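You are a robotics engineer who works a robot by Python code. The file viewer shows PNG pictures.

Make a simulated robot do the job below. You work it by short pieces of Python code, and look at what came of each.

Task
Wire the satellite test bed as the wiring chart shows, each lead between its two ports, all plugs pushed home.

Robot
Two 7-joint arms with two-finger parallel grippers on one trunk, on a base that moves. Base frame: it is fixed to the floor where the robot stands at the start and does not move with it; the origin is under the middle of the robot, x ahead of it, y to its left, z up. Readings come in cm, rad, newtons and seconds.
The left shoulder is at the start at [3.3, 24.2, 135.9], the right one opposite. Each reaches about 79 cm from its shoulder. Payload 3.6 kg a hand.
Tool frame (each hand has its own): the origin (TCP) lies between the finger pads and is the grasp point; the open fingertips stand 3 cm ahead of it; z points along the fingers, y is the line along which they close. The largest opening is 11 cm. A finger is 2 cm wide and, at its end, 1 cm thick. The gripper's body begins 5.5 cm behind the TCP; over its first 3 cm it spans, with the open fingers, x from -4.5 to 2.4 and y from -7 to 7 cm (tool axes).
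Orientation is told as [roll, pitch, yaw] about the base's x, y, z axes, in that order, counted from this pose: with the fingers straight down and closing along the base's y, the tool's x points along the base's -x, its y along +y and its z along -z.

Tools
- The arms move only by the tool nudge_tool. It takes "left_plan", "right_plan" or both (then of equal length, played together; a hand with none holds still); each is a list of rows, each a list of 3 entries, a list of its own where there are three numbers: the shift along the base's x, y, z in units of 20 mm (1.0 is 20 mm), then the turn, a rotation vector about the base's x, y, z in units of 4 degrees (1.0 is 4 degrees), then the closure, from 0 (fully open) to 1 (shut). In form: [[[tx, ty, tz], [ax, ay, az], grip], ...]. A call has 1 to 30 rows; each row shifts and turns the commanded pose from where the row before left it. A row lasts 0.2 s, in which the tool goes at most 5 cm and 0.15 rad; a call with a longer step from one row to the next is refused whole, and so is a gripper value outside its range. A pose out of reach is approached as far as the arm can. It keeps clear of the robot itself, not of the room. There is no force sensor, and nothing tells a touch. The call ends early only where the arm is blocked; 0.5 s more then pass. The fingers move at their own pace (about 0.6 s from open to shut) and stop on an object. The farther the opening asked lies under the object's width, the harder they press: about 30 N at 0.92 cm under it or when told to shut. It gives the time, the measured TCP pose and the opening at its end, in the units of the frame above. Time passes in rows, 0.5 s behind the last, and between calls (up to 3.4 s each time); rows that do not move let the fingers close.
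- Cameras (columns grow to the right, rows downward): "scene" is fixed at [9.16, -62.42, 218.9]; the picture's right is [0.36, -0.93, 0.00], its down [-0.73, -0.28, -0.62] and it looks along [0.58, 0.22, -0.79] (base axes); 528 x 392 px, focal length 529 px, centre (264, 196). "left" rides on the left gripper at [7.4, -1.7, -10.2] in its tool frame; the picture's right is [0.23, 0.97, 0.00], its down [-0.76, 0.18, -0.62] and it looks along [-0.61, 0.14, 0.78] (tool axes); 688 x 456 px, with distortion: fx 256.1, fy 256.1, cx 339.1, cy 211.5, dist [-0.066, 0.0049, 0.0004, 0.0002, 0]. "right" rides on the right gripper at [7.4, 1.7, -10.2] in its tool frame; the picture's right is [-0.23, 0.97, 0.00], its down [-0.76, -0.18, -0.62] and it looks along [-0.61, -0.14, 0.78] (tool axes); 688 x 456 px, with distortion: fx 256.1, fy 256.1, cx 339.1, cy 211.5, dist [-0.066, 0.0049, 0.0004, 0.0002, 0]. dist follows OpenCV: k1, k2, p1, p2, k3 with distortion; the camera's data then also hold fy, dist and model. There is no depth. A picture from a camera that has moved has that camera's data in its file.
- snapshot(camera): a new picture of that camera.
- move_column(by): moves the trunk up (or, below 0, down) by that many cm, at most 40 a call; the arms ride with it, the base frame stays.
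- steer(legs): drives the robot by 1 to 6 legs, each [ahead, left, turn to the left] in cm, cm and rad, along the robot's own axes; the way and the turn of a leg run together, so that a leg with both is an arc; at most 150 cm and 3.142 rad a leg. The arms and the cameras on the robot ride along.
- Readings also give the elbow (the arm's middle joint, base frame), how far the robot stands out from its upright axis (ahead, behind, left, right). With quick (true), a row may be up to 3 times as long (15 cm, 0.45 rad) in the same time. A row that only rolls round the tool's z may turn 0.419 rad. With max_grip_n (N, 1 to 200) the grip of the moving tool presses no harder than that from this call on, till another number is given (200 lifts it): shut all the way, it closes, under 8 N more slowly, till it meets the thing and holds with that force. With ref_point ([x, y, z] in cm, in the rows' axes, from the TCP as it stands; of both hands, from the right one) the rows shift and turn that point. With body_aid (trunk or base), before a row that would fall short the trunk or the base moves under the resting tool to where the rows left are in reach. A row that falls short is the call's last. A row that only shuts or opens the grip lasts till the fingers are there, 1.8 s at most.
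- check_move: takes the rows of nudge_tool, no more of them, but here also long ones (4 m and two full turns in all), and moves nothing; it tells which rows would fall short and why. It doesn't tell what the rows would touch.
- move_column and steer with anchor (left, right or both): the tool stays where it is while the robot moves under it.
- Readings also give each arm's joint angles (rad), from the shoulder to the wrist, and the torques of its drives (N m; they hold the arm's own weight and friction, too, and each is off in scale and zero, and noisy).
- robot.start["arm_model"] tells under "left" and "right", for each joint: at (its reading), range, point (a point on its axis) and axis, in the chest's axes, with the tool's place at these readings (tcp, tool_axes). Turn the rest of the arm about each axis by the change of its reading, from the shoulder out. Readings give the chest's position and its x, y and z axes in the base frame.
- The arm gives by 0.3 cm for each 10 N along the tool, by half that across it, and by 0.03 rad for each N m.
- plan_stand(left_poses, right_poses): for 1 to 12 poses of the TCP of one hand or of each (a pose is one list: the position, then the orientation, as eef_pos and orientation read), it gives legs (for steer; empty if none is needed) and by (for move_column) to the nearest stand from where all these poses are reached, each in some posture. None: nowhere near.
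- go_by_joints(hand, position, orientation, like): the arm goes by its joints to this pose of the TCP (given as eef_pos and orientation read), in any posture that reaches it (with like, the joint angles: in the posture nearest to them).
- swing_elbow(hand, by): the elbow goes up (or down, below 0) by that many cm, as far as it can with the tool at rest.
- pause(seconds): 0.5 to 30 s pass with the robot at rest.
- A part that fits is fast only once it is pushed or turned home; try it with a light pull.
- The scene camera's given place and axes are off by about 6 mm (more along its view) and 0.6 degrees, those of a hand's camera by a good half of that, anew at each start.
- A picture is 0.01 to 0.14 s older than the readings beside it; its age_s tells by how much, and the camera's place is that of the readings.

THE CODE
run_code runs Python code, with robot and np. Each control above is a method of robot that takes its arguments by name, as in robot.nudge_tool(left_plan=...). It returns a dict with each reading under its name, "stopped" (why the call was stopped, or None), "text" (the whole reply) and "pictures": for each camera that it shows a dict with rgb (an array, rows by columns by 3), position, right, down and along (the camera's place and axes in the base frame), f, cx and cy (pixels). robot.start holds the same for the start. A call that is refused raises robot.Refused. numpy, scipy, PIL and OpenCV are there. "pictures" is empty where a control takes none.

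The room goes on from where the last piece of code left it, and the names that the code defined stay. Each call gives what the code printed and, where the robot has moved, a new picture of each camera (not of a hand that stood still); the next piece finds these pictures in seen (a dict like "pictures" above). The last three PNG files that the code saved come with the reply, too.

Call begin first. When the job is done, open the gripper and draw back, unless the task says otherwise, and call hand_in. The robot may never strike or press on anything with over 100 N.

Request:
begin()

```text
The code runs in /workdir/runs/start0.
time: 0.0
left_eef_pos: [46.2, 16.97, 99.58]
left_orientation: [-0.001, 0.002, 0.0]
left_opening: 10.99
left_joint angles: [0.618, 0.281, -0.586, 1.557, 1.485, -2.433, 1.525]
left_joint torques: [14.47, 0.07, 1.98, 7.33, 0.13, -0.1, -0.1]
left_elbow: [22.27, 31.11, 111.66]
right_eef_pos: [36.86, -55.52, 109.0]
right_orientation: [0.001, 0.001, 0.003]
right_opening: 10.99
right_joint angles: [1.141, 0.017, 1.314, 1.573, -0.267, -2.272, -0.648]
right_joint torques: [13.3, 4.57, -6.66, 2.44, 0.12, -0.04, 0.1]
right_elbow: [31.62, -27.68, 122.63]
trunk travel left (down, up): [-47.3, 29.0]
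robot x, y, heading: [-0.47, -0.37, -0.003]
stands out: [51.2, 27.0, 38.5, 62.4]
chest position: [1.38, -0.14, 136.18]
chest axes: [[0.9993, 0.0, -0.0375], [0.0, 1.0, 0.0001], [0.0375, -0.0001, 0.9993]]
at 0 s; pictures: scene, right, left
```

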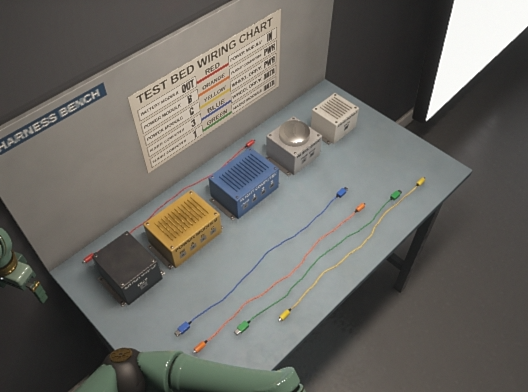

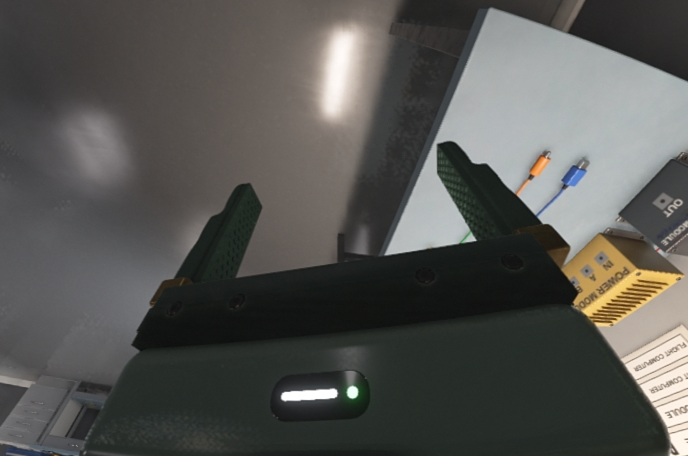

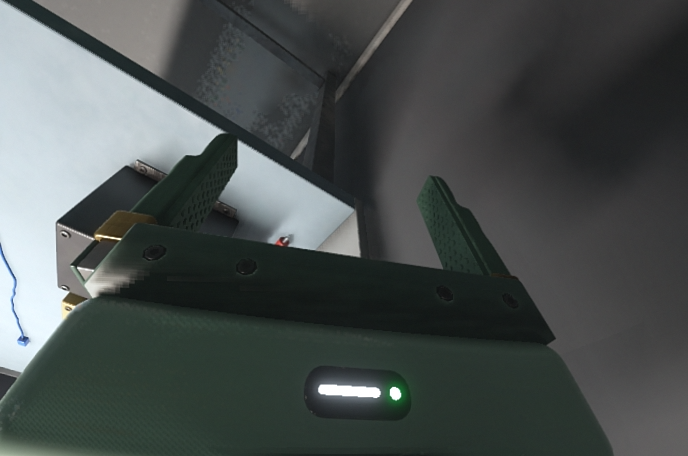

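```python
import json, os, time
print(robot.start.keys())
for k,v in robot.start.items():
    if k not in ('pictures','text'): print(k, v)
for c,p in robot.start['pictures'].items():
    print(c, {k:(v if k!='rgb' else v.shape) for k,v in p.items()})
from PIL import Image
im=Image.fromarray(robot.start['pictures']['scene']['rgb'])
im.resize((528*3,392*3),Image.LANCZOS).save('scene3.png')
print(os.listdir('.'))
```

```text
dict_keys(['stopped', 'text', 'time', 'left_eef_pos', 'left_orientation', 'left_opening', 'left_joint angles', 'left_joint torques', 'left_elbow', 'right_eef_pos', 'right_orientation', 'right_opening', 'right_joint angles', 'right_joint torques', 'right_elbow', 'trunk travel left (down, up)', 'robot x, y, heading', 'stands out', 'chest position', 'chest axes', 'pictures', 'arm_model'])
stopped None
time 0.0
left_eef_pos [46.2, 16.97, 99.58]
left_orientation [-0.001, 0.002, 0.0]
left_opening 10.99
left_joint angles [0.618, 0.281, -0.586, 1.557, 1.485, -2.433, 1.525]
left_joint torques [14.47, 0.07, 1.98, 7.33, 0.13, -0.1, -0.1]
left_elbow [22.27, 31.11, 111.66]
right_eef_pos [36.86, -55.52, 109.0]
right_orientation [0.001, 0.001, 0.003]
right_opening 10.99
right_joint angles [1.141, 0.017, 1.314, 1.573, -0.267, -2.272, -0.648]
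right_joint torques [13.3, 4.57, -6.66, 2.44, 0.12, -0.04, 0.1]
right_elbow [31.62, -27.68, 122.63]
trunk travel left (down, up) [-47.3, 29.0]
robot x, y, heading [-0.47, -0.37, -0.003]
stands out [51.2, 27.0, 38.5, 62.4]
chest position [1.38, -0.14, 136.18]
chest axes [[0.9993, 0.0, -0.0375], [0.0, 1.0, 0.0001], [0.0375, -0.0001, 0.9993]]
arm_model {'left': {'at': [0.61785, 0.28065, -0.58661, 1.55771, 1.48528, -2.43264, 1.52542], 'range': [[-1.15192, 2.96706], [-0.40143, 2.56563], [-2.56563, 2.56563], [0.03491, 2.51327], [-2.86234, 2.86234], [-2.86234, 2.86234], [-3.00197, 3.00197]], 'point': [[1.94, 17.38, 0.02], [1.94, 24.18, 0.02], [7.15, 26.77, -7.31], [21.55, 31.27, -23.37], [30.29, 27.23, -22.46], [45.46, 16.89, -15.65], [45.66, 16.89, -21.15]], 'axis': [[0.0, -1.0, 0.0001], [0.8149, 0.0, 0.5796], [-0.5569, -0.2769, 0.783], [-0.3173, -0.8003, -0.5087], [-0.7748, 0.5281, -0.3476], [-0.8828, -0.0399, 0.4681], [-0.0367, -0.0001, 0.9993]], 'slides': [False, False, False, False, False, False, False], 'tcp': [46.16, 16.89, -34.64], 'tool_axes': [[-0.9993, -0.0006, -0.0367], [-0.0006, 1.0, 0.0001], [0.0367, 0.0001, -0.9993]]}, 'right': {'at': [1.14145, 0.01693, 1.31476, 1.57219, -0.26756, -2.27294, -0.64787], 'range': [[-1.15192, 2.96706], [-0.40143, 2.56563], [-2.56563, 2.56563], [0.03491, 2.51327], [-2.86234, 2.86234], [-2.86234, 2.86234], [-3.00197, 3.00197]], 'point': [[1.94, -17.36, 0.03], [1.94, -24.16, 0.03], [10.45, -24.32, -3.87], [30.57, -27.51, -12.26], [34.05, -36.47, -11.28], [35.79, -55.42, -6.62], [36.0, -55.42, -12.12]], 'axis': [[0.0, -1.0, 0.0001], [-0.416, -0.0001, -0.9094], [0.9093, -0.0169, -0.4159], [-0.4063, -0.2533, -0.8779], [0.0892, -0.9672, 0.2378], [-0.5028, -0.6911, -0.5192], [0.0372, -0.0001, -0.9993]], 'slides': [False, False, False, False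, False, False, False], 'tcp': [36.5, -55.42, -25.61], 'tool_axes': [[-0.9993, -0.0012, -0.0372], [-0.0012, 1.0, -0.0002], [0.0372, -0.0001, -0.9993]]}}
scene {'position': array([  9.16, -62.42, 218.9 ]), 'right': array([ 0.3598, -0.933 ,  0.    ]), 'down': array([-0.7346, -0.2832, -0.6166]), 'along': array([ 0.5753,  0.2218, -0.7873]), 'f': 528.9, 'cx': 264.0, 'cy': 196.0, 'age_s': 0.053, 'rgb': (392, 528, 3)}
right {'position': array([ 29.59, -53.74, 119.11]), 'right': array([0.2242, 0.9745, 0.0011]), 'down': array([ 0.7624, -0.1761,  0.6228]), 'along': array([ 0.6071, -0.1388, -0.7824]), 'f': 256.1, 'cx': 339.1, 'cy': 211.5, 'fy': 256.1, 'dist': array([-0.066 ,  0.0049,  0.0004,  0.0002,  0.    ]), 'model': 'radial', 'age_s': 0.045, 'rgb': (456, 688, 3)}
left {'position': array([ 38.94,  15.2 , 109.65]), 'right': array([-2.291e-01,  9.734e-01,  2.000e-04]), 'down': array([0.7619, 0.1793, 0.6224]), 'along': array([ 0.6058,  0.1427, -0.7827]), 'f': 256.1, 'cx': 339.1, 'cy': 211.5, 'fy': 256.1, 'dist': array([-0.066 ,  0.0049,  0.0004,  0.0002,  0.    ]), 'model': 'radial', 'age_s': 0.051, 'rgb': (456, 688, 3)}
['now.json', '.link', '.new', '.mark', 'scene3.png', '.shown', 'printed.txt', 'pics']
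at 0 s; pictures: scene3.png
```

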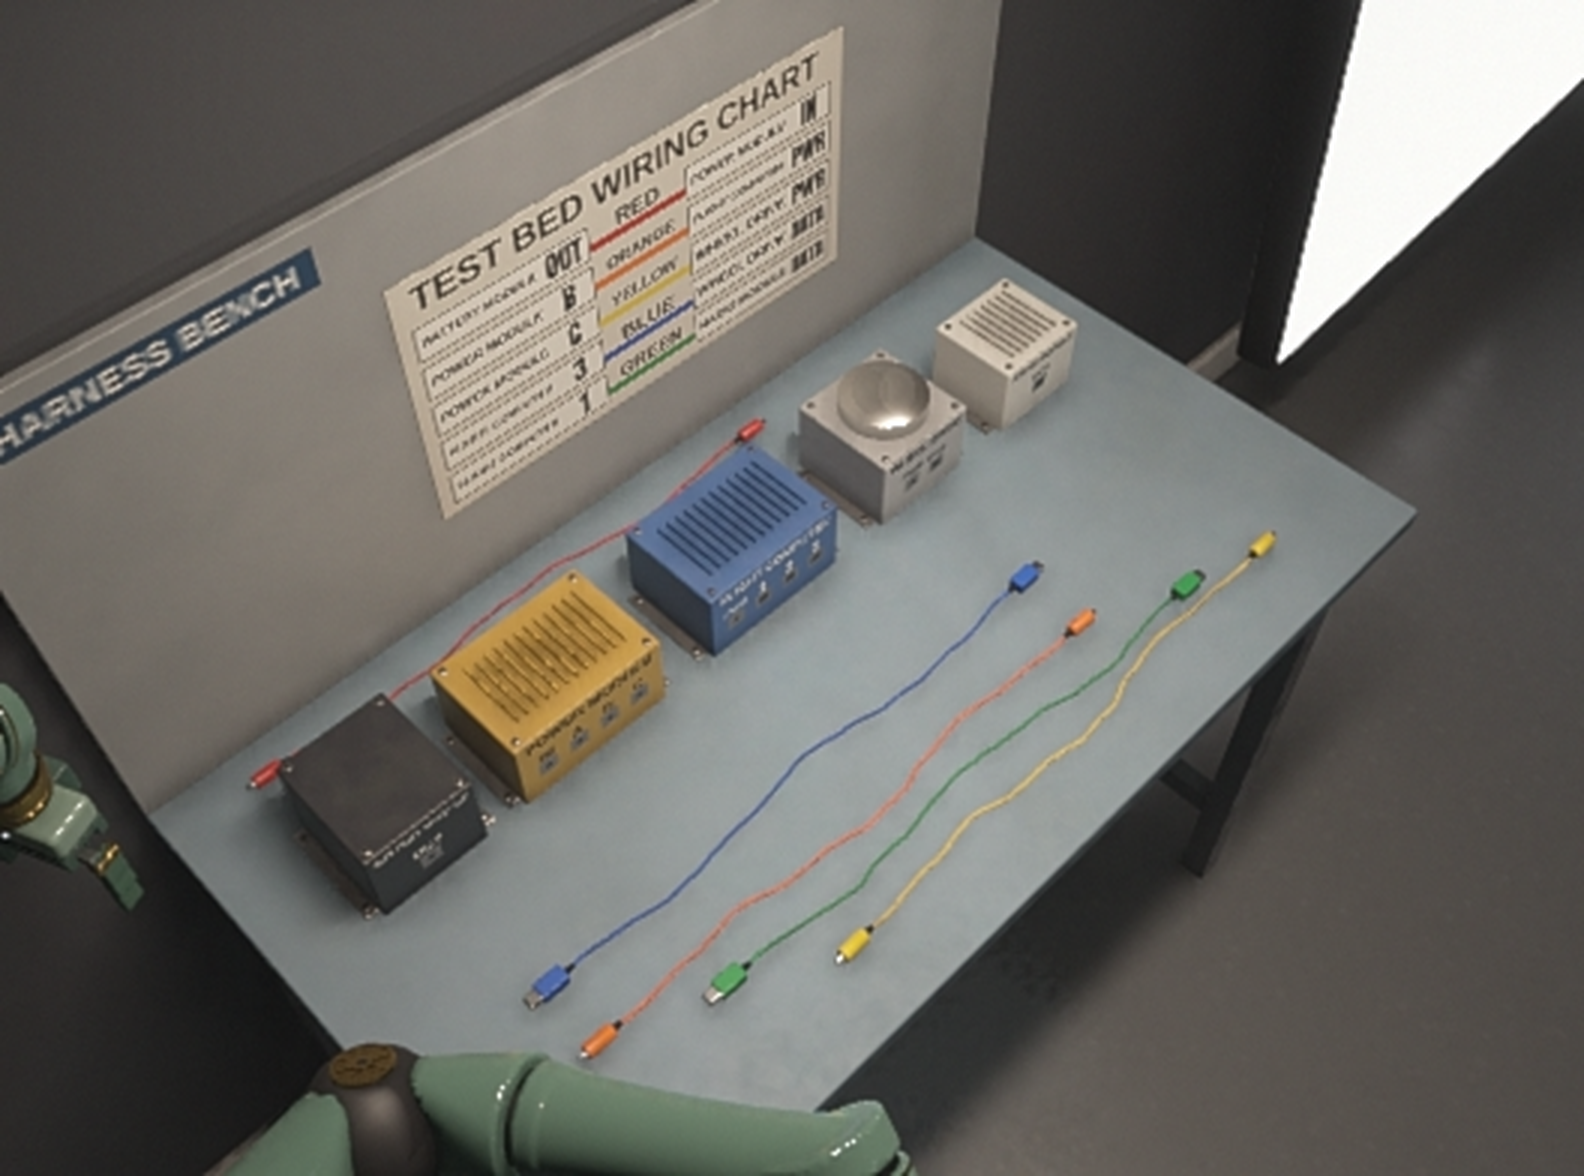

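```python
import cv2
from scipy.spatial.transform import Rotation as Rot
np.set_printoptions(precision=3,suppress=True,linewidth=160)
def Kmat(p): return np.array([[p['f'],0,p['cx']],[0,p.get('fy',p['f']),p['cy']],[0,0,1.]])
def ray(p,u,v):
    if 'dist' in p:
        xy=cv2.undistortPointsIter(np.array([[[u,v]]],float),Kmat(p),np.array(p['dist']),None,None,(cv2.TERM_CRITERIA_COUNT|cv2.TERM_CRITERIA_EPS,50,1e-9))[0,0]
    else: xy=((u-p['cx'])/p['f'],(v-p['cy'])/p['f'])
    d=xy[0]*p['right']+xy[1]*p['down']+p['along']
    return np.array(p['position'],float),d/np.linalg.norm(d)
def onz(p,u,v,z):
    o,d=ray(p,u,v); return o+d*(z-o[2])/d[2]
def onplane(p,u,v,p0,n):
    o,d=ray(p,u,v); return o+d*np.dot(np.array(p0)-o,n)/np.dot(d,n)
def proj(p,X):
    X=np.atleast_2d(np.array(X,float))-p['position']
    c=np.stack([X@p['right'],X@p['down'],X@p['along']],1)
    uv,_=cv2.projectPoints(c,np.zeros(3),np.zeros(3),Kmat(p),np.array(p.get('dist',np.zeros(5))))
    return uv[:,0] if len(c)>1 else uv[0,0]
def tri(obs):
    A=np.zeros((3,3));b=np.zeros(3)
    R=[ray(*o) for o in obs]
    for o,d in R:
        M=np.eye(3)-np.outer(d,d);A+=M;b+=M@o
    X=np.linalg.solve(A,b)
    return X,[np.linalg.norm(np.cross(X-o,d)) for o,d in R]
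P0=robot.start['pictures']
print('orange',tri([(P0['scene'],600/3,1040/3),(P0['right'],541,165)]))
print('blue',tri([(P0['scene'],550/3,984/3),(P0['right'],574,175)]))
print('red',tri([(P0['scene'],265/3,773/3),(P0['left'],282,242)]))
print('blue far',tri([(P0['scene'],1025/3,576/3),(P0['left'],23,340)]))
print('corner',tri([(P0['scene'],152/3,818/3),(P0['left'],356,207)]))
```

```text
orange (array([ 54.122, -27.115,  84.872]), [np.float64(0.08986899057652242), np.float64(0.08986899057652921)])
blue (array([ 57.408, -20.64 ,  84.592]), [np.float64(0.17036247103100804), np.float64(0.1703624710310304)])
red (array([65.654, 13.945, 85.616]), [np.float64(1.1031423755731025), np.float64(1.1031423755731093)])
blue far (array([116.069, -48.021,  86.077]), [np.float64(0.5882634446526398), np.float64(0.5882634446526286)])
corner (array([58.149, 22.274, 84.4  ]), [np.float64(0.8320261580830332), np.float64(0.8320261580830499)])
at 0 s; pictures: none, as the robot has not moved
```

```python
S=P0['scene']
pts={'BL':(152,818),'BR':(975,238),'FR':(1417,512),'Fmid':(820,1108),'Lmid':(338,1050),
'bat FL':(385,910),'bat FR':(487,828),'pow FL':(527,800),'pow FR':(665,695),'fc FL':(717,654),'fc FR':(836,560),'wh FL':(882,520),'wh FR':(962,458),'rad FL':(1003,427),'rad FR':(1073,372),
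'red1':(265,773),'red2':(750,431),'blue1':(550,984),'blue2':(1025,576),'or1':(600,1040),'or2':(1080,622),'gr1':(728,981),'gr2':(1187,585),'ye1':(853,944),'ye2':(1262,544)}
W={k:onz(S,u/3,v/3,84.0) for k,(u,v) in pts.items()}
for k in W: print(k,W[k])
d=W['BR']-W['BL'];print(np.degrees(np.arctan2(d[1],d[0])),np.linalg.norm(d))
d=W['FR']-W['Fmid'];print(np.degrees(np.arctan2(d[1],d[0])),np.linalg.norm(d))
d=W['rad FR']-W['bat FL'];print(np.degrees(np.arctan2(d[1],d[0])),np.linalg.norm(d))
d=W['BR']-W['FR'];print(np.degrees(np.arctan2(d[1],d[0])),np.linalg.norm(d))
```

```text
BL [58.968 23.301 84.   ]
BR [170.479 -25.828  84.   ]
FR [143.071 -85.945  84.   ]
Fmid [ 55.642 -47.077  84.   ]
Lmid [45.222 -5.73  84.   ]
bat FL [58.531 -2.742 84.   ]
bat FR [69.677 -7.528 84.   ]
pow FL [73.851 -9.715 84.   ]
pow FR [ 90.041 -17.277  84.   ]
fc FL [ 96.732 -20.251  84.   ]
fc FR [113.102 -27.51   84.   ]
wh FL [120.358 -30.327  84.   ]
wh FR [132.572 -35.864  84.   ]
rad FL [139.025 -38.88   84.   ]
rad FR [150.899 -44.176  84.   ]
red1 [67.276 15.874 84.   ]
red2 [127.747 -11.431  84.   ]
blue1 [ 57.474 -20.364  84.   ]
blue2 [118.387 -47.435  84.   ]
or1 [ 54.339 -26.834  84.   ]
or2 [114.461 -54.604  84.   ]
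gr1 [ 63.526 -35.256  84.   ]
gr2 [123.49  -64.124  84.   ]
ye1 [ 70.998 -44.583  84.   ]
ye2 [132.158 -70.602  84.   ]
-23.77711842514715 121.85383669497551
-23.967748230293335 95.67939262782171
-24.16002757341778 101.2365091990621
65.49100652322777 66.0695347984614
at 0 s; pictures: none, as the robot has not moved
```

```python
R0=np.diag([-1.,1,-1])
def o2R(o): return Rot.from_euler('xyz',o).as_matrix()@R0
def R2o(R): return Rot.from_matrix(R@R0.T).as_euler('xyz')
TH=np.radians(-24.0)
U=np.array([np.cos(TH),np.sin(TH),0]);V=np.array([-np.sin(TH),np.cos(TH),0]);Z=np.array([0,0,1.])
ORG=np.array([59.0,23.3,0])-66*V   # front-left corner of the bench, at floor level
MB=np.stack([U,V,Z],1)
def b2w(b): return ORG+MB@np.array(b,float)
def w2b(w): return (np.array(w,float)-ORG)@MB
for k in W: print(k,w2b(W[k]))
print('robot',w2b([0,0,0]))
YAW=TH+np.pi/2
for name,b in [('red1',w2b(W['red1'])+[0,0,3.3]),('red2',w2b(W['red2'])+[0,0,3.3]),('port',[35,38,91])]:
    pose=list(b2w(b))+[0,0,YAW]
    try:
        r=robot.plan_stand(left_poses=[pose]); print(name,r['text'])
    except Exception as e: print(name,e)
```

```text
BL [-0.029 65.988 84.   ]
BR [121.823  66.462  84.   ]
FR [121.237   0.395  84.   ]
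Fmid [25.557  0.341 84.   ]
Lmid [-0.779 33.875 84.   ]
bat FL [10.163 42.019 84.   ]
bat FR [22.293 42.18  84.   ]
pow FL [26.996 41.88  84.   ]
pow FR [44.861 41.557 84.   ]
fc FL [52.184 41.561 84.   ]
fc FR [70.091 41.588 84.   ]
wh FL [77.866 41.966 84.   ]
wh FR [91.275 41.875 84.   ]
rad FL [98.397 41.745 84.   ]
rad FR [111.399  41.736  84.   ]
red1 [10.581 62.582 84.   ]
red2 [76.93  62.233 84.   ]
blue1 [16.366 25.49  84.   ]
blue2 [83.023 25.535 84.   ]
or1 [16.133 18.305 84.   ]
or2 [82.352 17.389 84.   ]
gr1 [27.952 14.348 84.   ]
gr2 [94.473 12.365 84.   ]
ye1 [38.571  8.866 84.   ]
ye2 [105.026   9.973  84.   ]
robot [-44.422  20.717   0.   ]
red1 legs: [[7.5, 0.0, 0.0]]
by: -30.0
red2 legs: [[105.0, -82.5, 0.0]]
by: -20.0
port legs: [[15.0, -7.5, 0.0], [0.0, 0.0, -0.524]]
by: -30.0
at 0 s; pictures: scene
```

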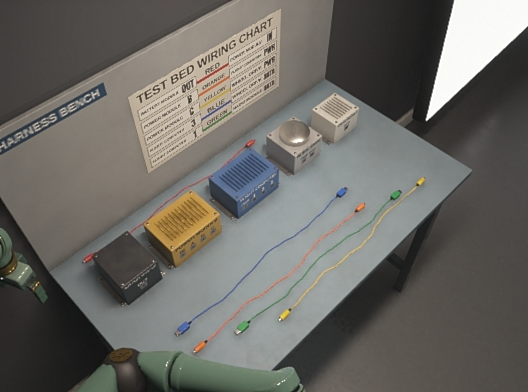

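```python
ST=dict(robot.start)
GRIP={'left':0.0,'right':0.0}
def upd(r):
    global ST
    for k,v in r.items():
        if k not in('pictures','text','stopped'): ST[k]=v
    if r.get('stopped'): print('STOPPED:',r['stopped'])
    return r
def pose(h): return np.array(ST[h+'_eef_pos'],float),o2R(ST[h+'_orientation'])
def rows_between(p0,Ra,p1,Rb,g,step=2.5,astep=0.1,n=None):
    dp=np.array(p1)-p0; rv=Rot.from_matrix(Rb@Ra.T).as_rotvec()
    if n is None: n=max(1,int(np.ceil(np.linalg.norm(dp)/step)),int(np.ceil(np.linalg.norm(rv)/astep)))
    return [[list(map(float,dp/n/2.0)),list(map(float,np.degrees(rv)/n/4.0)),float(g)] for _ in range(n)]
def play(h,rows,**kw):
    r=None
    for i in range(0,len(rows),30):
        r=upd(robot.nudge_tool(**{h+'_plan':rows[i:i+30]},**kw))
        if r.get('stopped'): break
    return r
def move(h,p=None,R=None,g=None,step=2.5,astep=0.1,check=True,**kw):
    p0,Ra=pose(h)
    if p is None:p=p0
    if R is None:R=Ra
    if g is not None: GRIP[h]=g
    rows=rows_between(p0,Ra,np.array(p,float),R,GRIP[h],step,astep)
    r=play(h,rows,**kw)
    p1,R1=pose(h)
    e=p1-p; ea=np.degrees(np.linalg.norm(Rot.from_matrix(R1@R.T).as_rotvec()))
    if np.linalg.norm(e)>0.3 or ea>1.5: print('move err',h,e@MB,round(ea,2))
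    return r
def chk(h,p,R):
    p0,Ra=pose(h)
    rows=rows_between(p0,Ra,np.array(p,float),R,GRIP[h],4,0.14)
    if len(rows)>30: rows=rows_between(p0,Ra,np.array(p,float),R,GRIP[h],n=30)
    r=robot.check_move(**{h+'_plan':rows}); return r['text']
def Rb(yaw=0,tilt=0,roll=0):
    # bench-relative: yaw 0 = facing the back panel (tool -x along +V); tilt>0 = fingers point forward; roll about the forward axis
    return Rot.from_euler('z',YAW+np.radians(yaw)).as_matrix()@Rot.from_euler('x',np.radians(roll)).as_matrix()@Rot.from_euler('y',-np.radians(tilt)).as_matrix()@R0
LOG=[]
def snap(c):
    r=robot.snapshot(camera=c); p=r['pictures'][c]
    for k,v in r.items():
        if k not in('pictures','text','stopped'): ST[k]=v
    p=dict(p); p['cam']=c
    p['L']=pose('left');p['R']=pose('right');p['id']=len(LOG);LOG.append(p)
    return p
def show(p,name,box=None,s=2,rot=False,marks=None,gamma=1.0):
    im=p['rgb'] if isinstance(p,dict) else p
    if gamma!=1: im=(255*(im/255.)**gamma).astype(np.uint8)
    if box is None: box=(0,0,im.shape[1],im.shape[0])
    x0,y0,x1,y1=[int(round(b)) for b in box]
    x0=max(x0,0);y0=max(y0,0);x1=min(x1,im.shape[1]);y1=min(y1,im.shape[0])
    c=cv2.resize(im[y0:y1,x0:x1],None,fx=s,fy=s,interpolation=cv2.INTER_CUBIC)
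    if marks is not None:
        for m in np.atleast_2d(marks):
            cv2.drawMarker(c,(int(round((m[0]-x0+.5)*s-.5)),int(round((m[1]-y0+.5)*s-.5))),(255,0,255),cv2.MARKER_CROSS,10,1)
    if rot: c=c[::-1,::-1]
    Image.fromarray(np.ascontiguousarray(c)).save(name+'.png')
def st():
    for h in('left','right'):
        p,R=pose(h);print(h,'B',w2b(p),'ori',np.degrees(ST[h+'_orientation']).round(1),'open',ST[h+'_opening'],'q',ST[h+'_joint angles'],'elbow',w2b(ST[h+'_elbow']))
    x=ST['robot x, y, heading'];print('base B',w2b([x[0],x[1],0]),'hd',np.degrees(x[2]-YAW),'chest',w2b(ST['chest position']),ST['chest axes'][0],'out',ST['stands out'],ST['trunk travel left (down, up)'],'t',ST['time'])
st()
tgt=b2w([-10,52,108]); Rt=Rb(-80,25)
print(chk('left',tgt,Rt))
```

```text
left B [-9.119 55.011 99.58 ] ori [-0.1  0.1  0. ] open 10.99 q [0.618, 0.281, -0.586, 1.557, 1.485, -2.433, 1.525] elbow [-36.731  58.195 111.66 ]
right B [ 11.833 -15.011 109.   ] ori [0.1 0.1 0.2] open 10.99 q [1.141, 0.017, 1.314, 1.573, -0.267, -2.272, -0.648] elbow [ -4.277   8.291 122.63 ]
base B [-44.701  20.188   0.   ] hd -66.17188733853924 chest [-43.105  21.15  136.18 ] [0.9993, 0.0, -0.0375] out [51.2, 27.0, 38.5, 62.4] [-47.3, 29.0] t 0.0
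every row is in reach
at 0 s; pictures: scene
```

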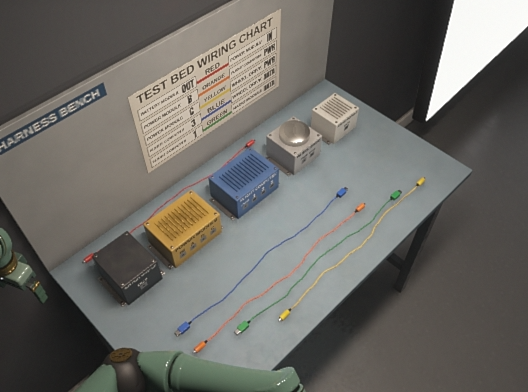

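```python
r=move('left',b2w([-6,53,104]),Rb(-75,22))
st()
p=snap('left');show(p,'a',s=2,rot=True)
```

```text
left B [ -5.925  52.952 103.94 ] ori [  0.2 -22.1  -9. ] open 10.99 q [0.565, 0.318, -0.632, 1.82, 1.114, -2.107, 1.262] elbow [-38.803  58.619 111.17 ]
right B [ 11.833 -15.011 109.03 ] ori [0.1 0.2 0.2] open 10.99 q [1.141, 0.017, 1.314, 1.571, -0.269, -2.274, -0.648] elbow [ -4.277   8.291 122.63 ]
base B [-44.701  20.188   0.   ] hd -66.17188733853924 chest [-43.113  21.169 136.18 ] [0.9993, 0.0, -0.0375] out [51.2, 27.0, 39.3, 62.4] [-47.3, 29.0] t 1.7
at 2 s; pictures: scene, left, a.png
```

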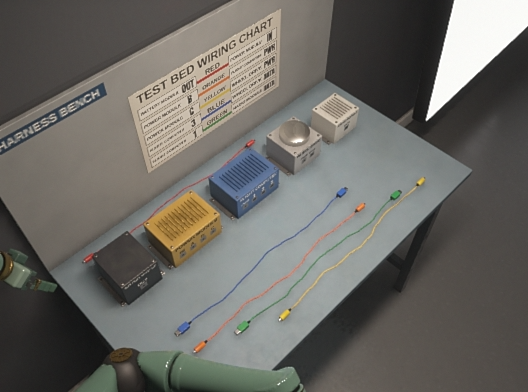

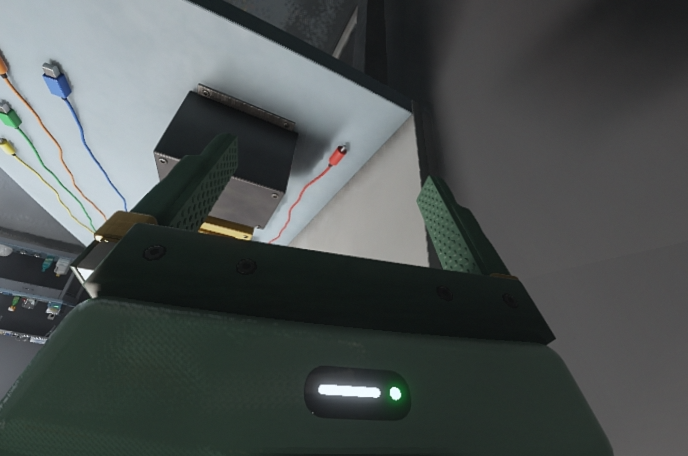

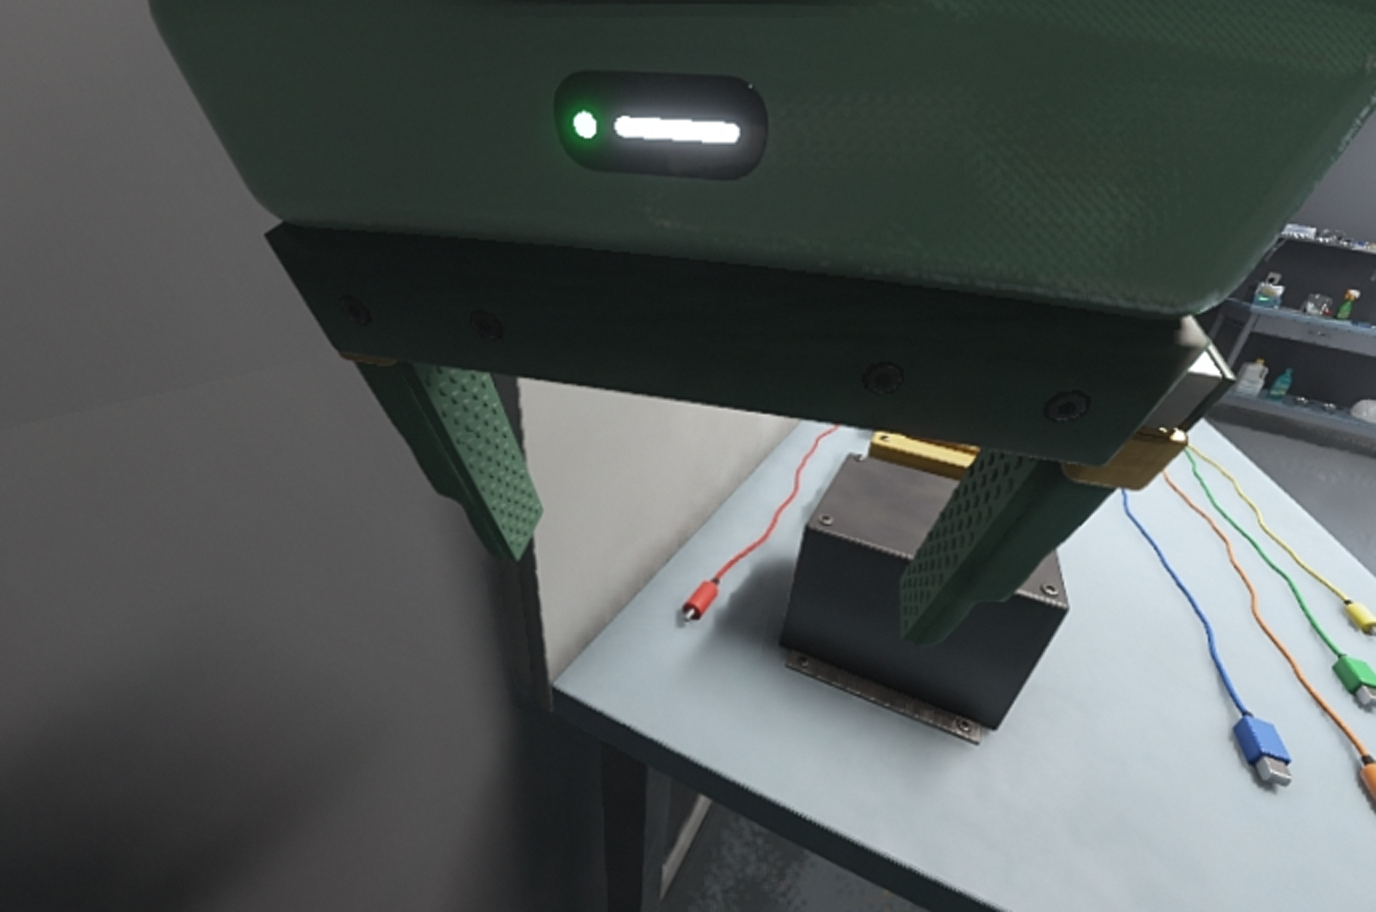

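```python
views=[p]
for b,R in [([-2,42,104],Rb(-50,20)),([4,52,104],Rb(-80,0)),([-3,55,94],Rb(-85,35))]:
    t=chk('left',b2w(b),R);print(t)
    if 'every row' in t:
        move('left',b2w(b),R); views.append(snap('left'));st()
for i,v in enumerate(views[1:]): show(v,'v%d'%i,box=(0,0,688,300),s=2)
```

```text
every row is in reach
left B [ -2.085  42.041 104.1  ] ori [ -0.1 -19.8  16. ] open 10.99 q [0.607, -0.099, -0.698, 1.562, 0.899, -2.375, 1.855] elbow [-32.014  47.28  111.38 ]
right B [ 11.838 -14.998 109.03 ] ori [0.1 0.2 0.2] open 10.99 q [1.141, 0.017, 1.314, 1.571, -0.269, -2.272, -0.648] elbow [ -4.277   8.291 122.63 ]
base B [-44.701  20.188   0.   ] hd -66.17188733853924 chest [-43.117  21.178 136.18 ] [0.9993, 0.0, -0.0375] out [51.0, 27.0, 30.1, 62.4] [-47.3, 29.0] t 3.4
every row is in reach
left B [  4.161  51.958 104.06 ] ori [ -0.1   0.  -13.9] open 10.99 q [1.03, -0.061, -0.579, 0.827, 1.197, -2.147, 0.969] elbow [-24.927  51.892 121.12 ]
right B [ 11.841 -15.029 109.01 ] ori [0.1 0.2 0.2] open 10.99 q [1.141, 0.017, 1.314, 1.571, -0.269, -2.272, -0.648] elbow [ -4.277   8.291 122.63 ]
base B [-44.701  20.188   0.   ] hd -66.17188733853924 chest [-43.11   21.137 136.18 ] [0.9993, 0.0, -0.0374] out [62.6, 27.0, 30.1, 62.5] [-47.3, 29.0] t 5.3
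every row is in reach
left B [-3.139 54.98  93.99 ] ori [ -0.1 -35.2 -19.1] open 10.99 q [0.433, 0.367, -0.668, 1.567, 0.691, -1.264, 0.674] elbow [-42.79   58.453 109.29 ]
right B [ 11.827 -14.849 108.97 ] ori [0.1 0.1 0.2] open 10.99 q [1.143, 0.017, 1.314, 1.571, -0.269, -2.274, -0.648] elbow [ -4.347   8.446 122.53 ]
base B [-44.701  20.188   0.   ] hd -66.17188733853924 chest [-43.157  21.171 136.18 ] [0.9993, -0.0001, -0.0372] out [56.2, 27.0, 41.3, 62.4] [-47.3, 29.0] t 7.1
at 7 s; pictures: scene, left, v0.png, v1.png, v2.png
```

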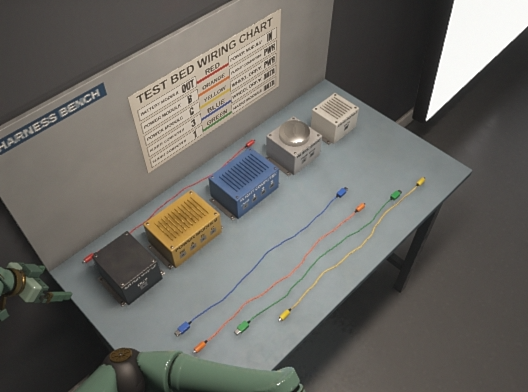

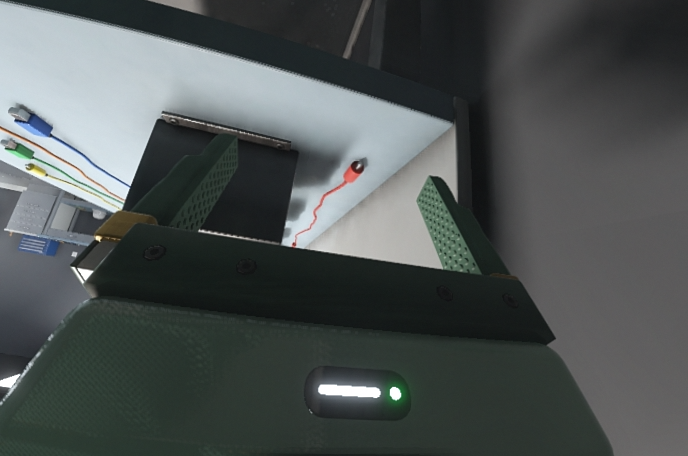

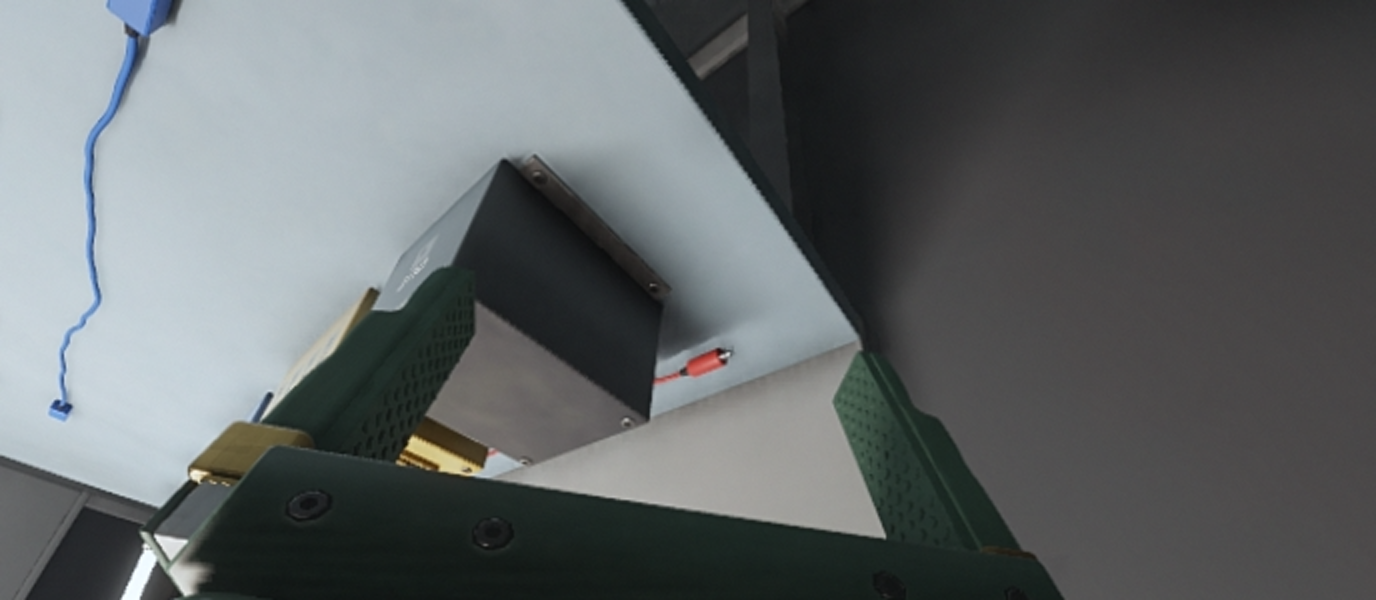

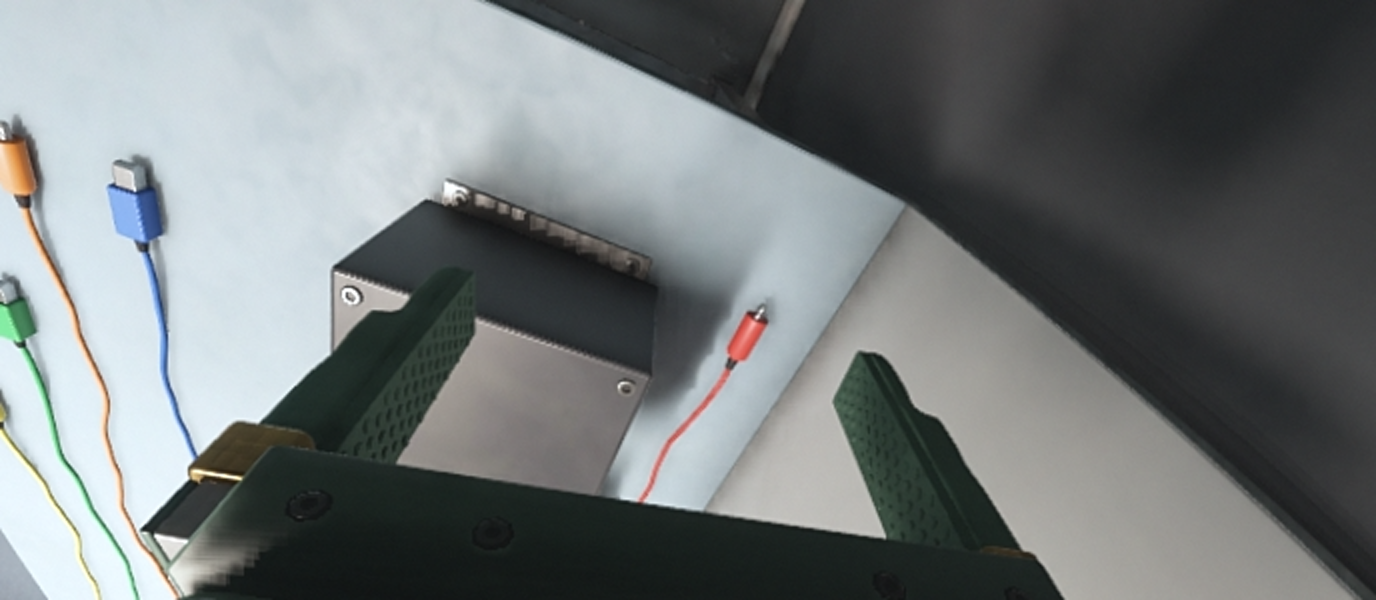

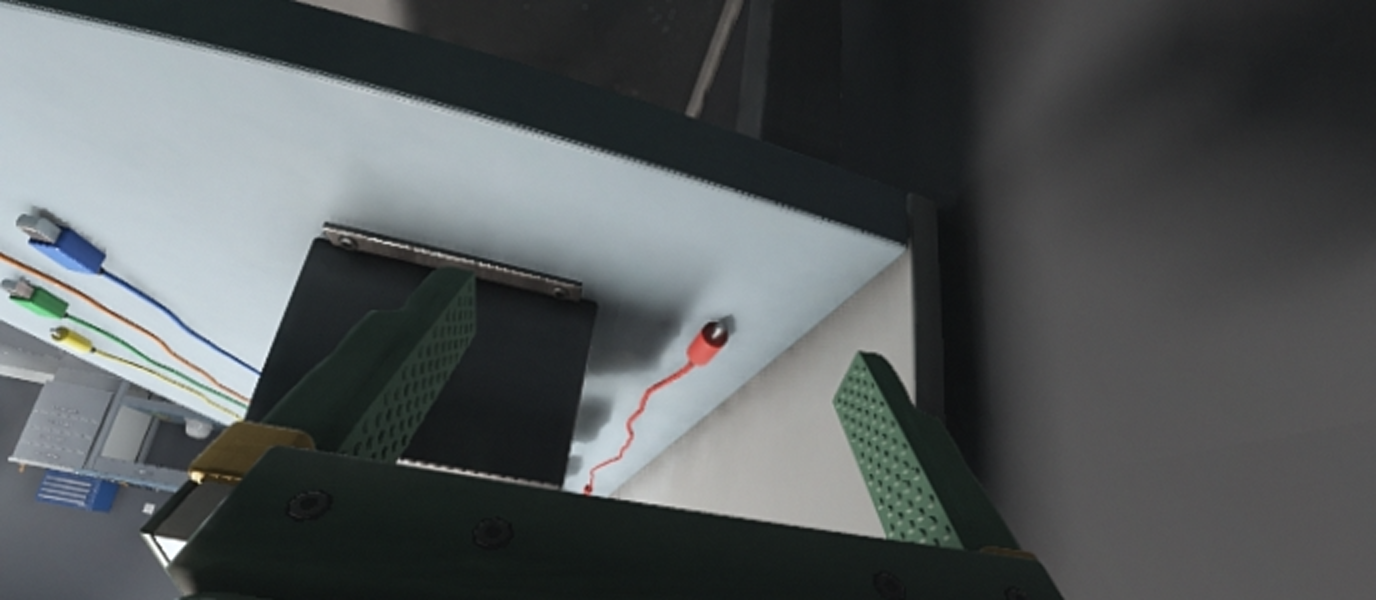

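```python
def T(name,obs):
    X,res=tri(obs);print(name,w2b(X),np.round(res,2));return X
a,b,c,d=views
h=lambda u,v:((u+.5)/2-.5,(v+.5)/2-.5)
hr=lambda u,v:h(1375-u,911-v)
T('red body',[(a,*hr(701,599)),(b,*h(706,362)),(c,*h(748,336)),(d,*h(707,344))])
T('red rear',[(a,*hr(716,580)),(b,*h(682,373)),(c,*h(731,366))])
T('red tip',[(a,*hr(687,620)),(b,*h(730,352)),(c,*h(763,306))])
T('corner',[(a,*hr(555,684)),(b,*h(859,341)),(c,*h(906,206)),(d,*h(906,246))])
T('bat top BL',[(a,*hr(806,526)),(b,*h(649,421)),(c,*h(651,376))])
T('bat bot BL',[(a,*hr(780,645)),(b,*h(663,303)),(c,*h(657,287)),(d,*h(598,302))])
T('bat bot FL',[(a,*hr(997,727)),(b,*h(504,159)),(c,*h(428,200)),(d,*h(317,238))])
T('bat top FL',[(a,*hr(1068,607)),(c,*h(332,269))])
T('screw top BL',[(a,*hr(826,519)),(b,*h(627,422)),(c,*h(626,387))])
T('screw fl F',[(a,*hr(964,724)),(b,*h(539,177)),(c,*h(460,197)),(d,*h(348,242))])
T('screw fl B',[(a,*hr(802,662)),(b,*h(654,287)),(c,*h(633,265)),(d,*h(561,292))])
T('blue body',[(a,*hr(1260,738)),(c,*h(136,215)),(d,*h(77,250))])
for q,uv in [(b,h(500,478)),(c,h(705,510)),(c,h(800,365)),(d,h(615,495)),(d,h(760,372))]: print(w2b(onz(q,*uv,84.1)))
```

```text
red body [10.139 59.154 85.449] [0.18 0.13 0.15 0.11]
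red rear [12.353 58.971 85.778] [0.14 0.11 0.19]
red tip [ 7.796 58.946 85.584] [0.16 0.13 0.11]
corner [-0.515 63.67  84.692] [0.28 0.23 0.08 0.19]
bat top BL [ 9.414 52.802 94.711] [0.1  0.07 0.05]
bat bot BL [ 9.546 52.796 84.841] [0.17 0.02 0.04 0.17]
bat bot FL [ 9.633 39.135 85.14 ] [0.23 0.1  0.13 0.13]
bat top FL [ 9.648 39.08  94.772] [0.02 0.02]
screw top BL [10.294 51.908 95.   ] [0.07 0.08 0.07]
screw fl F [ 8.682 40.963 85.423] [0.09 0.1  0.1  0.1 ]
screw fl B [ 8.679 50.954 85.245] [0.15 0.12 0.06 0.12]
blue body [16.633 22.895 85.509] [0.17 0.11 0.16]
[47.317 65.551 84.1  ]
[27.186 64.378 84.1  ]
[11.168 64.084 84.1  ]
[85.324 65.517 84.1  ]
[14.858 64.491 84.1  ]
at 7 s; pictures: none, as the robot has not moved
```

```python
move('left',b2w([-8,48,104]),Rb(-75,15))
move('left',np.array([38,20,114.]),o2R([0,0,0]))
Rl=o2R([0,np.radians(-15),np.radians(-100)])
print(chk('right',np.array([25,-55,112.]),Rl))
move('right',np.array([25,-55,112.]),Rl)
st()
p=snap('right');show(p,'a',s=1.5,rot=True,gamma=0.6)
```

```text
STOPPED: stopped in row 5 (left hand): the arm was blocked; the commanded pose is now the measured one
move err left [ 5.862 -4.144 -6.04 ] 10.26
every row is in reach
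move err right [-0.013  0.301 -0.05 ] 0.07
left B [-12.113  50.427 107.94 ] ori [-0.3 -8.9 -5.1] open 10.99 q [0.62, 0.332, -0.637, 1.977, 1.904, -2.869, 2.051] elbow [-37.685  59.577 112.27 ]
right B [  0.774 -19.059 111.95 ] ori [   0.   -15.1 -100. ] open 10.99 q [1.23, -0.152, 1.463, 2.112, -0.634, -1.869, 0.442] elbow [ -5.549  13.581 124.97 ]
base B [-44.701  20.188   0.   ] hd -66.17188733853924 chest [-43.101  21.141 136.19 ] [0.9993, 0.0, -0.0374] out [45.4, 27.0, 39.7, 57.8] [-47.3, 29.0] t 15.0
at 15 s; pictures: scene, right, left, a.png
```

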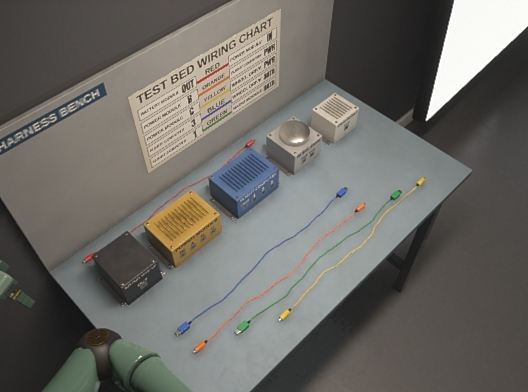

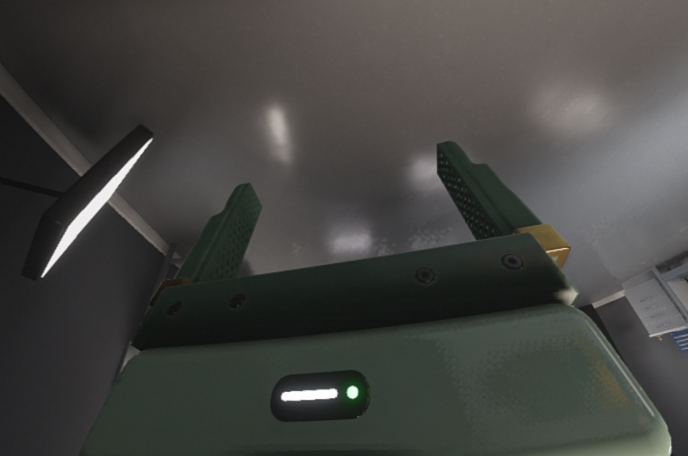

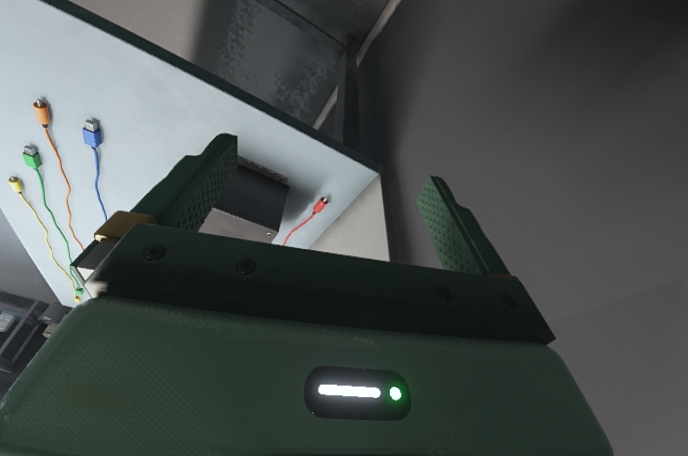

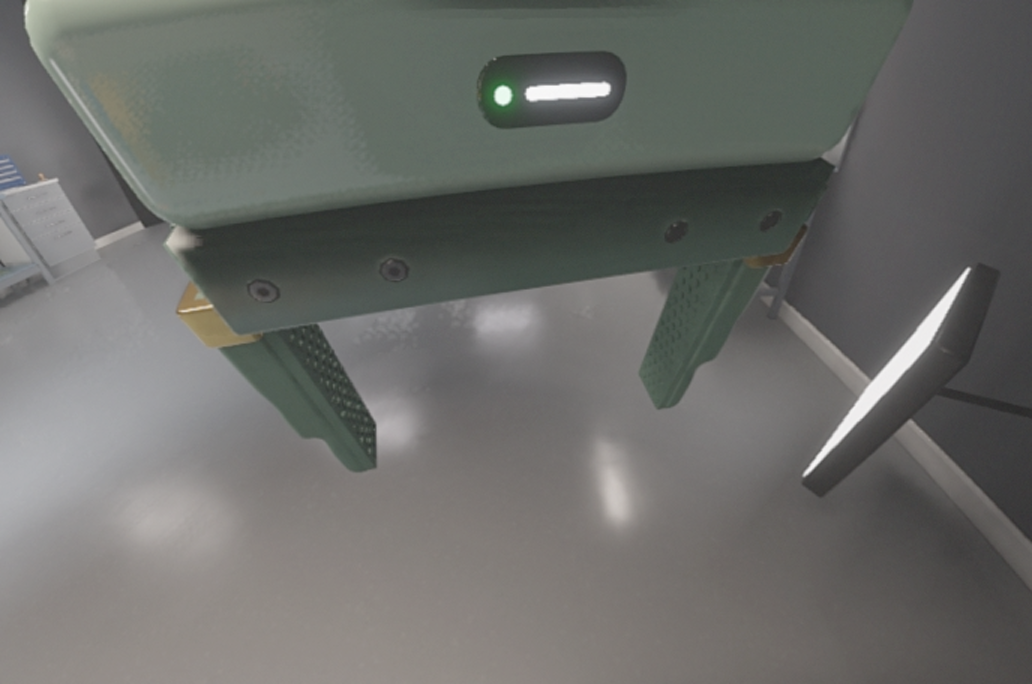

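```python
pa=p
for uv in [(0,63),(85,163),(168,250)]: print('base board',w2b(onz(pa,*uv,0)))
Rl=o2R([0,np.radians(-20),np.radians(-125)])
t=chk('right',np.array([20,-68,118.]),Rl);print(t)
if 'every' in t: move('right',np.array([20,-68,118.]),Rl)
st()
pb=snap('right');show(pb,'a',s=1.5,gamma=0.6)
```

```text
base board [-143.838  -49.988   -0.   ]
base board [-146.564 -110.818    0.   ]
base board [-149.167 -220.095    0.   ]
every row is in reach
left B [-12.122  50.423 107.94 ] ori [-0.3 -8.9 -5.1] open 10.99 q [0.623, 0.333, -0.641, 1.979, 1.906, -2.868, 2.054] elbow [-37.15   59.432 112.06 ]
right B [  1.459 -33.236 118.13 ] ori [  -0.1  -19.8 -125.2] open 10.99 q [1.34, 0.29, 1.398, 1.723, -0.85, -1.831, 0.796] elbow [ -1.253   0.957 128.82 ]
base B [-44.701  20.188   0.   ] hd -66.17188733853924 chest [-43.11   21.137 136.13 ] [0.9993, 0.0, -0.0375] out [45.4, 27.0, 39.8, 73.2] [-47.3, 29.0] t 16.9
at 17 s; pictures: scene, right, a.png
```

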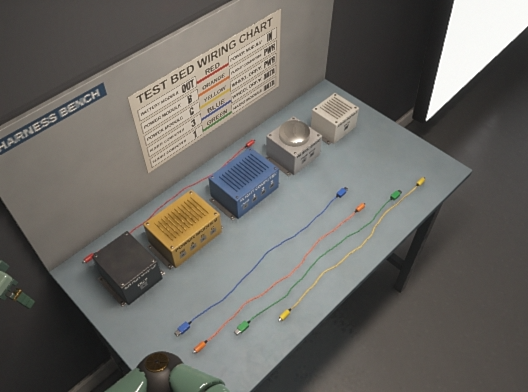

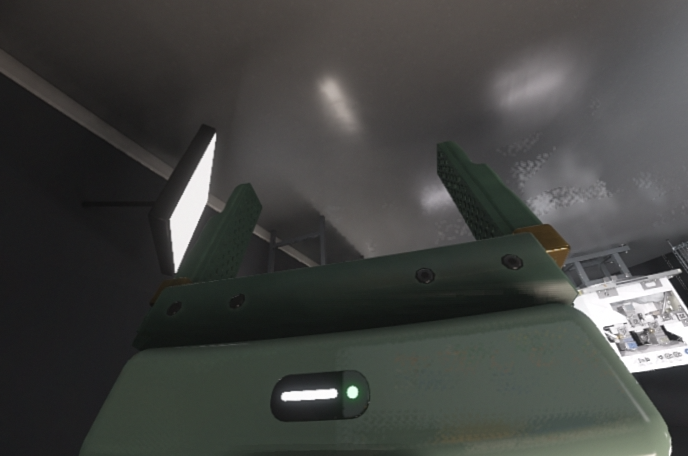

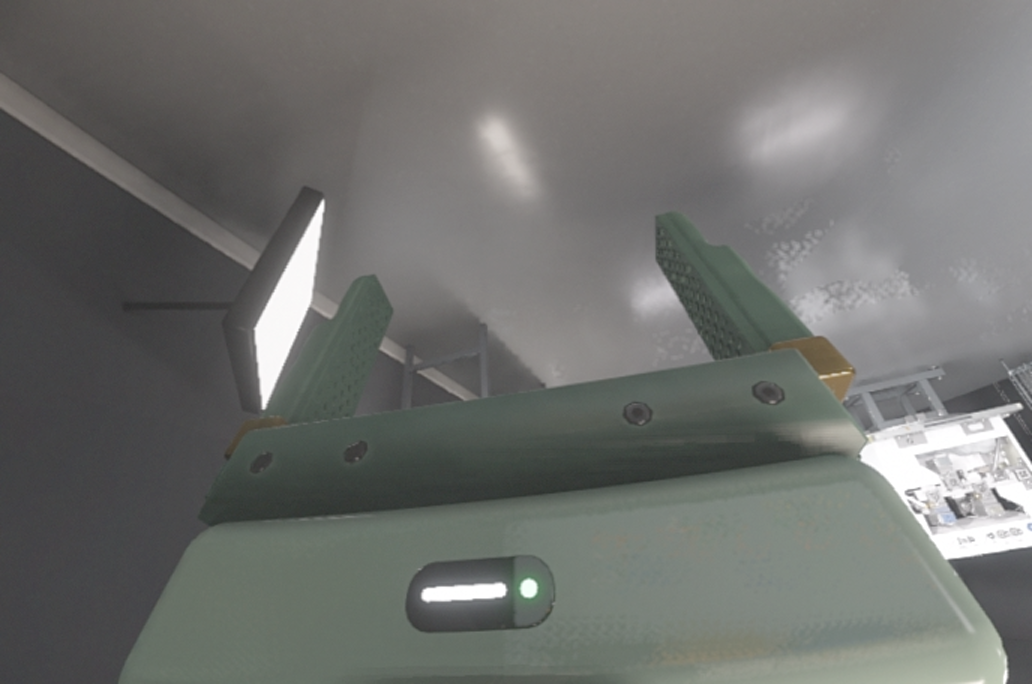

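```python
T('lamp c1',[(pa,153,139),(pb,216,133)])
T('lamp c2',[(pa,41,277),(pb,176,273)])
T('lamp c3',[(pa,61,227),(pb,169,219)])
AM=robot.start['arm_model']
def fk_chest(h,q,full=False):
    m=AM[h];Rr=np.eye(3);t=np.zeros(3);pts=[];axs=[]
    for i in range(7):
        ax=np.array(m['axis'][i]);ax=ax/np.linalg.norm(ax);pt=np.array(m['point'][i])
        pts.append(Rr@pt+t);axs.append(Rr@ax)
        Ri=Rot.from_rotvec(ax*(q[i]-m['at'][i])).as_matrix()
        t=Rr@(pt-Ri@pt)+t;Rr=Rr@Ri
    P=Rr@np.array(m['tcp'])+t;R=Rr@np.array(m['tool_axes']).T
    return (P,R,np.array(pts),np.array(axs)) if full else (P,R)
def chest(): return np.array(ST['chest position']),np.array(ST['chest axes']).T
def fk(h,q,ch=None,full=False):
    c,C=ch or chest();o=fk_chest(h,q,True)
    if full: return c+C@o[0],C@o[1],c+o[2]@C.T,o[3]@C.T
    return c+C@o[0],C@o[1]
for hh in('left','right'):
    P,R,pts,axs=fk(hh,ST[hh+'_joint angles'],full=True);p1,R1=pose(hh);print(P-p1,np.degrees(Rot.from_matrix(R@R1.T).as_rotvec()));print(w2b(pts))
for hh in('left','right'):
    print(hh);o=fk_chest(hh,np.zeros(7),True);print(o[0]);print(o[1]);print(o[2]);print(o[3])
```

```text
lamp c1 [-73.7   -76.668  26.862] [0.19 0.19]
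lamp c2 [-130.795 -113.524   73.298] [0.27 0.27]
lamp c3 [-82.772 -72.856  74.017] [0.75 0.75]
[ 0.097 -0.219  0.259] [ 0.031 -0.198 -0.078]
[[-48.407  37.803 136.079]
 [-51.173  44.015 136.08 ]
 [-47.951  48.797 128.708]
 [-37.694  59.378 112.326]
 [-29.001  56.947 115.8  ]
 [-14.809  49.371 126.963]
 [-13.982  49.629 121.528]]
[-0.182 -0.12   0.192] [ 0.063  0.114 -0.053]
[[-34.277   6.067 136.085]
 [-31.511  -0.145 136.085]
 [-22.52    0.926 133.703]
 [ -1.028   0.647 128.864]
 [  2.099  -8.291 130.785]
 [  2.674 -27.111 136.198]
 [  2.291 -28.94  131.021]]
left
[  1.971  24.17  -78.986]
[[-1. -0.  0.]
 [-0.  1. -0.]
 [-0. -0. -1.]]
[[  1.94   17.38    0.02 ]
 [  1.94   24.18    0.02 ]
 [  1.941  24.178  -9.339]
 [  4.862  24.177 -31.179]
 [  1.95   24.179 -40.402]
 [  1.96   24.174 -59.983]
 [  1.962  24.172 -65.486]]
[[ 0.    -1.     0.   ]
 [ 1.    -0.     0.   ]
 [-0.     0.     1.   ]
 [ 0.    -1.     0.   ]
 [-0.     0.     1.   ]
 [-0.    -0.866  0.5  ]
 [-0.     0.     1.   ]]
right
[  1.964 -24.162 -78.975]
[[-1.  0.  0.]
 [ 0.  1. -0.]
 [-0. -0. -1.]]
[[  1.94  -17.36    0.03 ]
 [  1.939 -24.16    0.03 ]
 [  1.936 -24.162  -9.332]
 [  4.86  -24.163 -31.168]
 [  1.943 -24.159 -40.379]
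 [  1.957 -24.164 -59.971]
 [  1.963 -24.161 -65.475]]
[[ 0.    -1.     0.   ]
 [-1.    -0.    -0.   ]
 [ 0.    -0.    -1.   ]
 [ 0.    -1.     0.   ]
 [ 0.    -0.    -1.   ]
 [ 0.    -0.866 -0.5  ]
 [ 0.    -0.    -1.   ]]
at 17 s; pictures: none, as the robot has not moved
```

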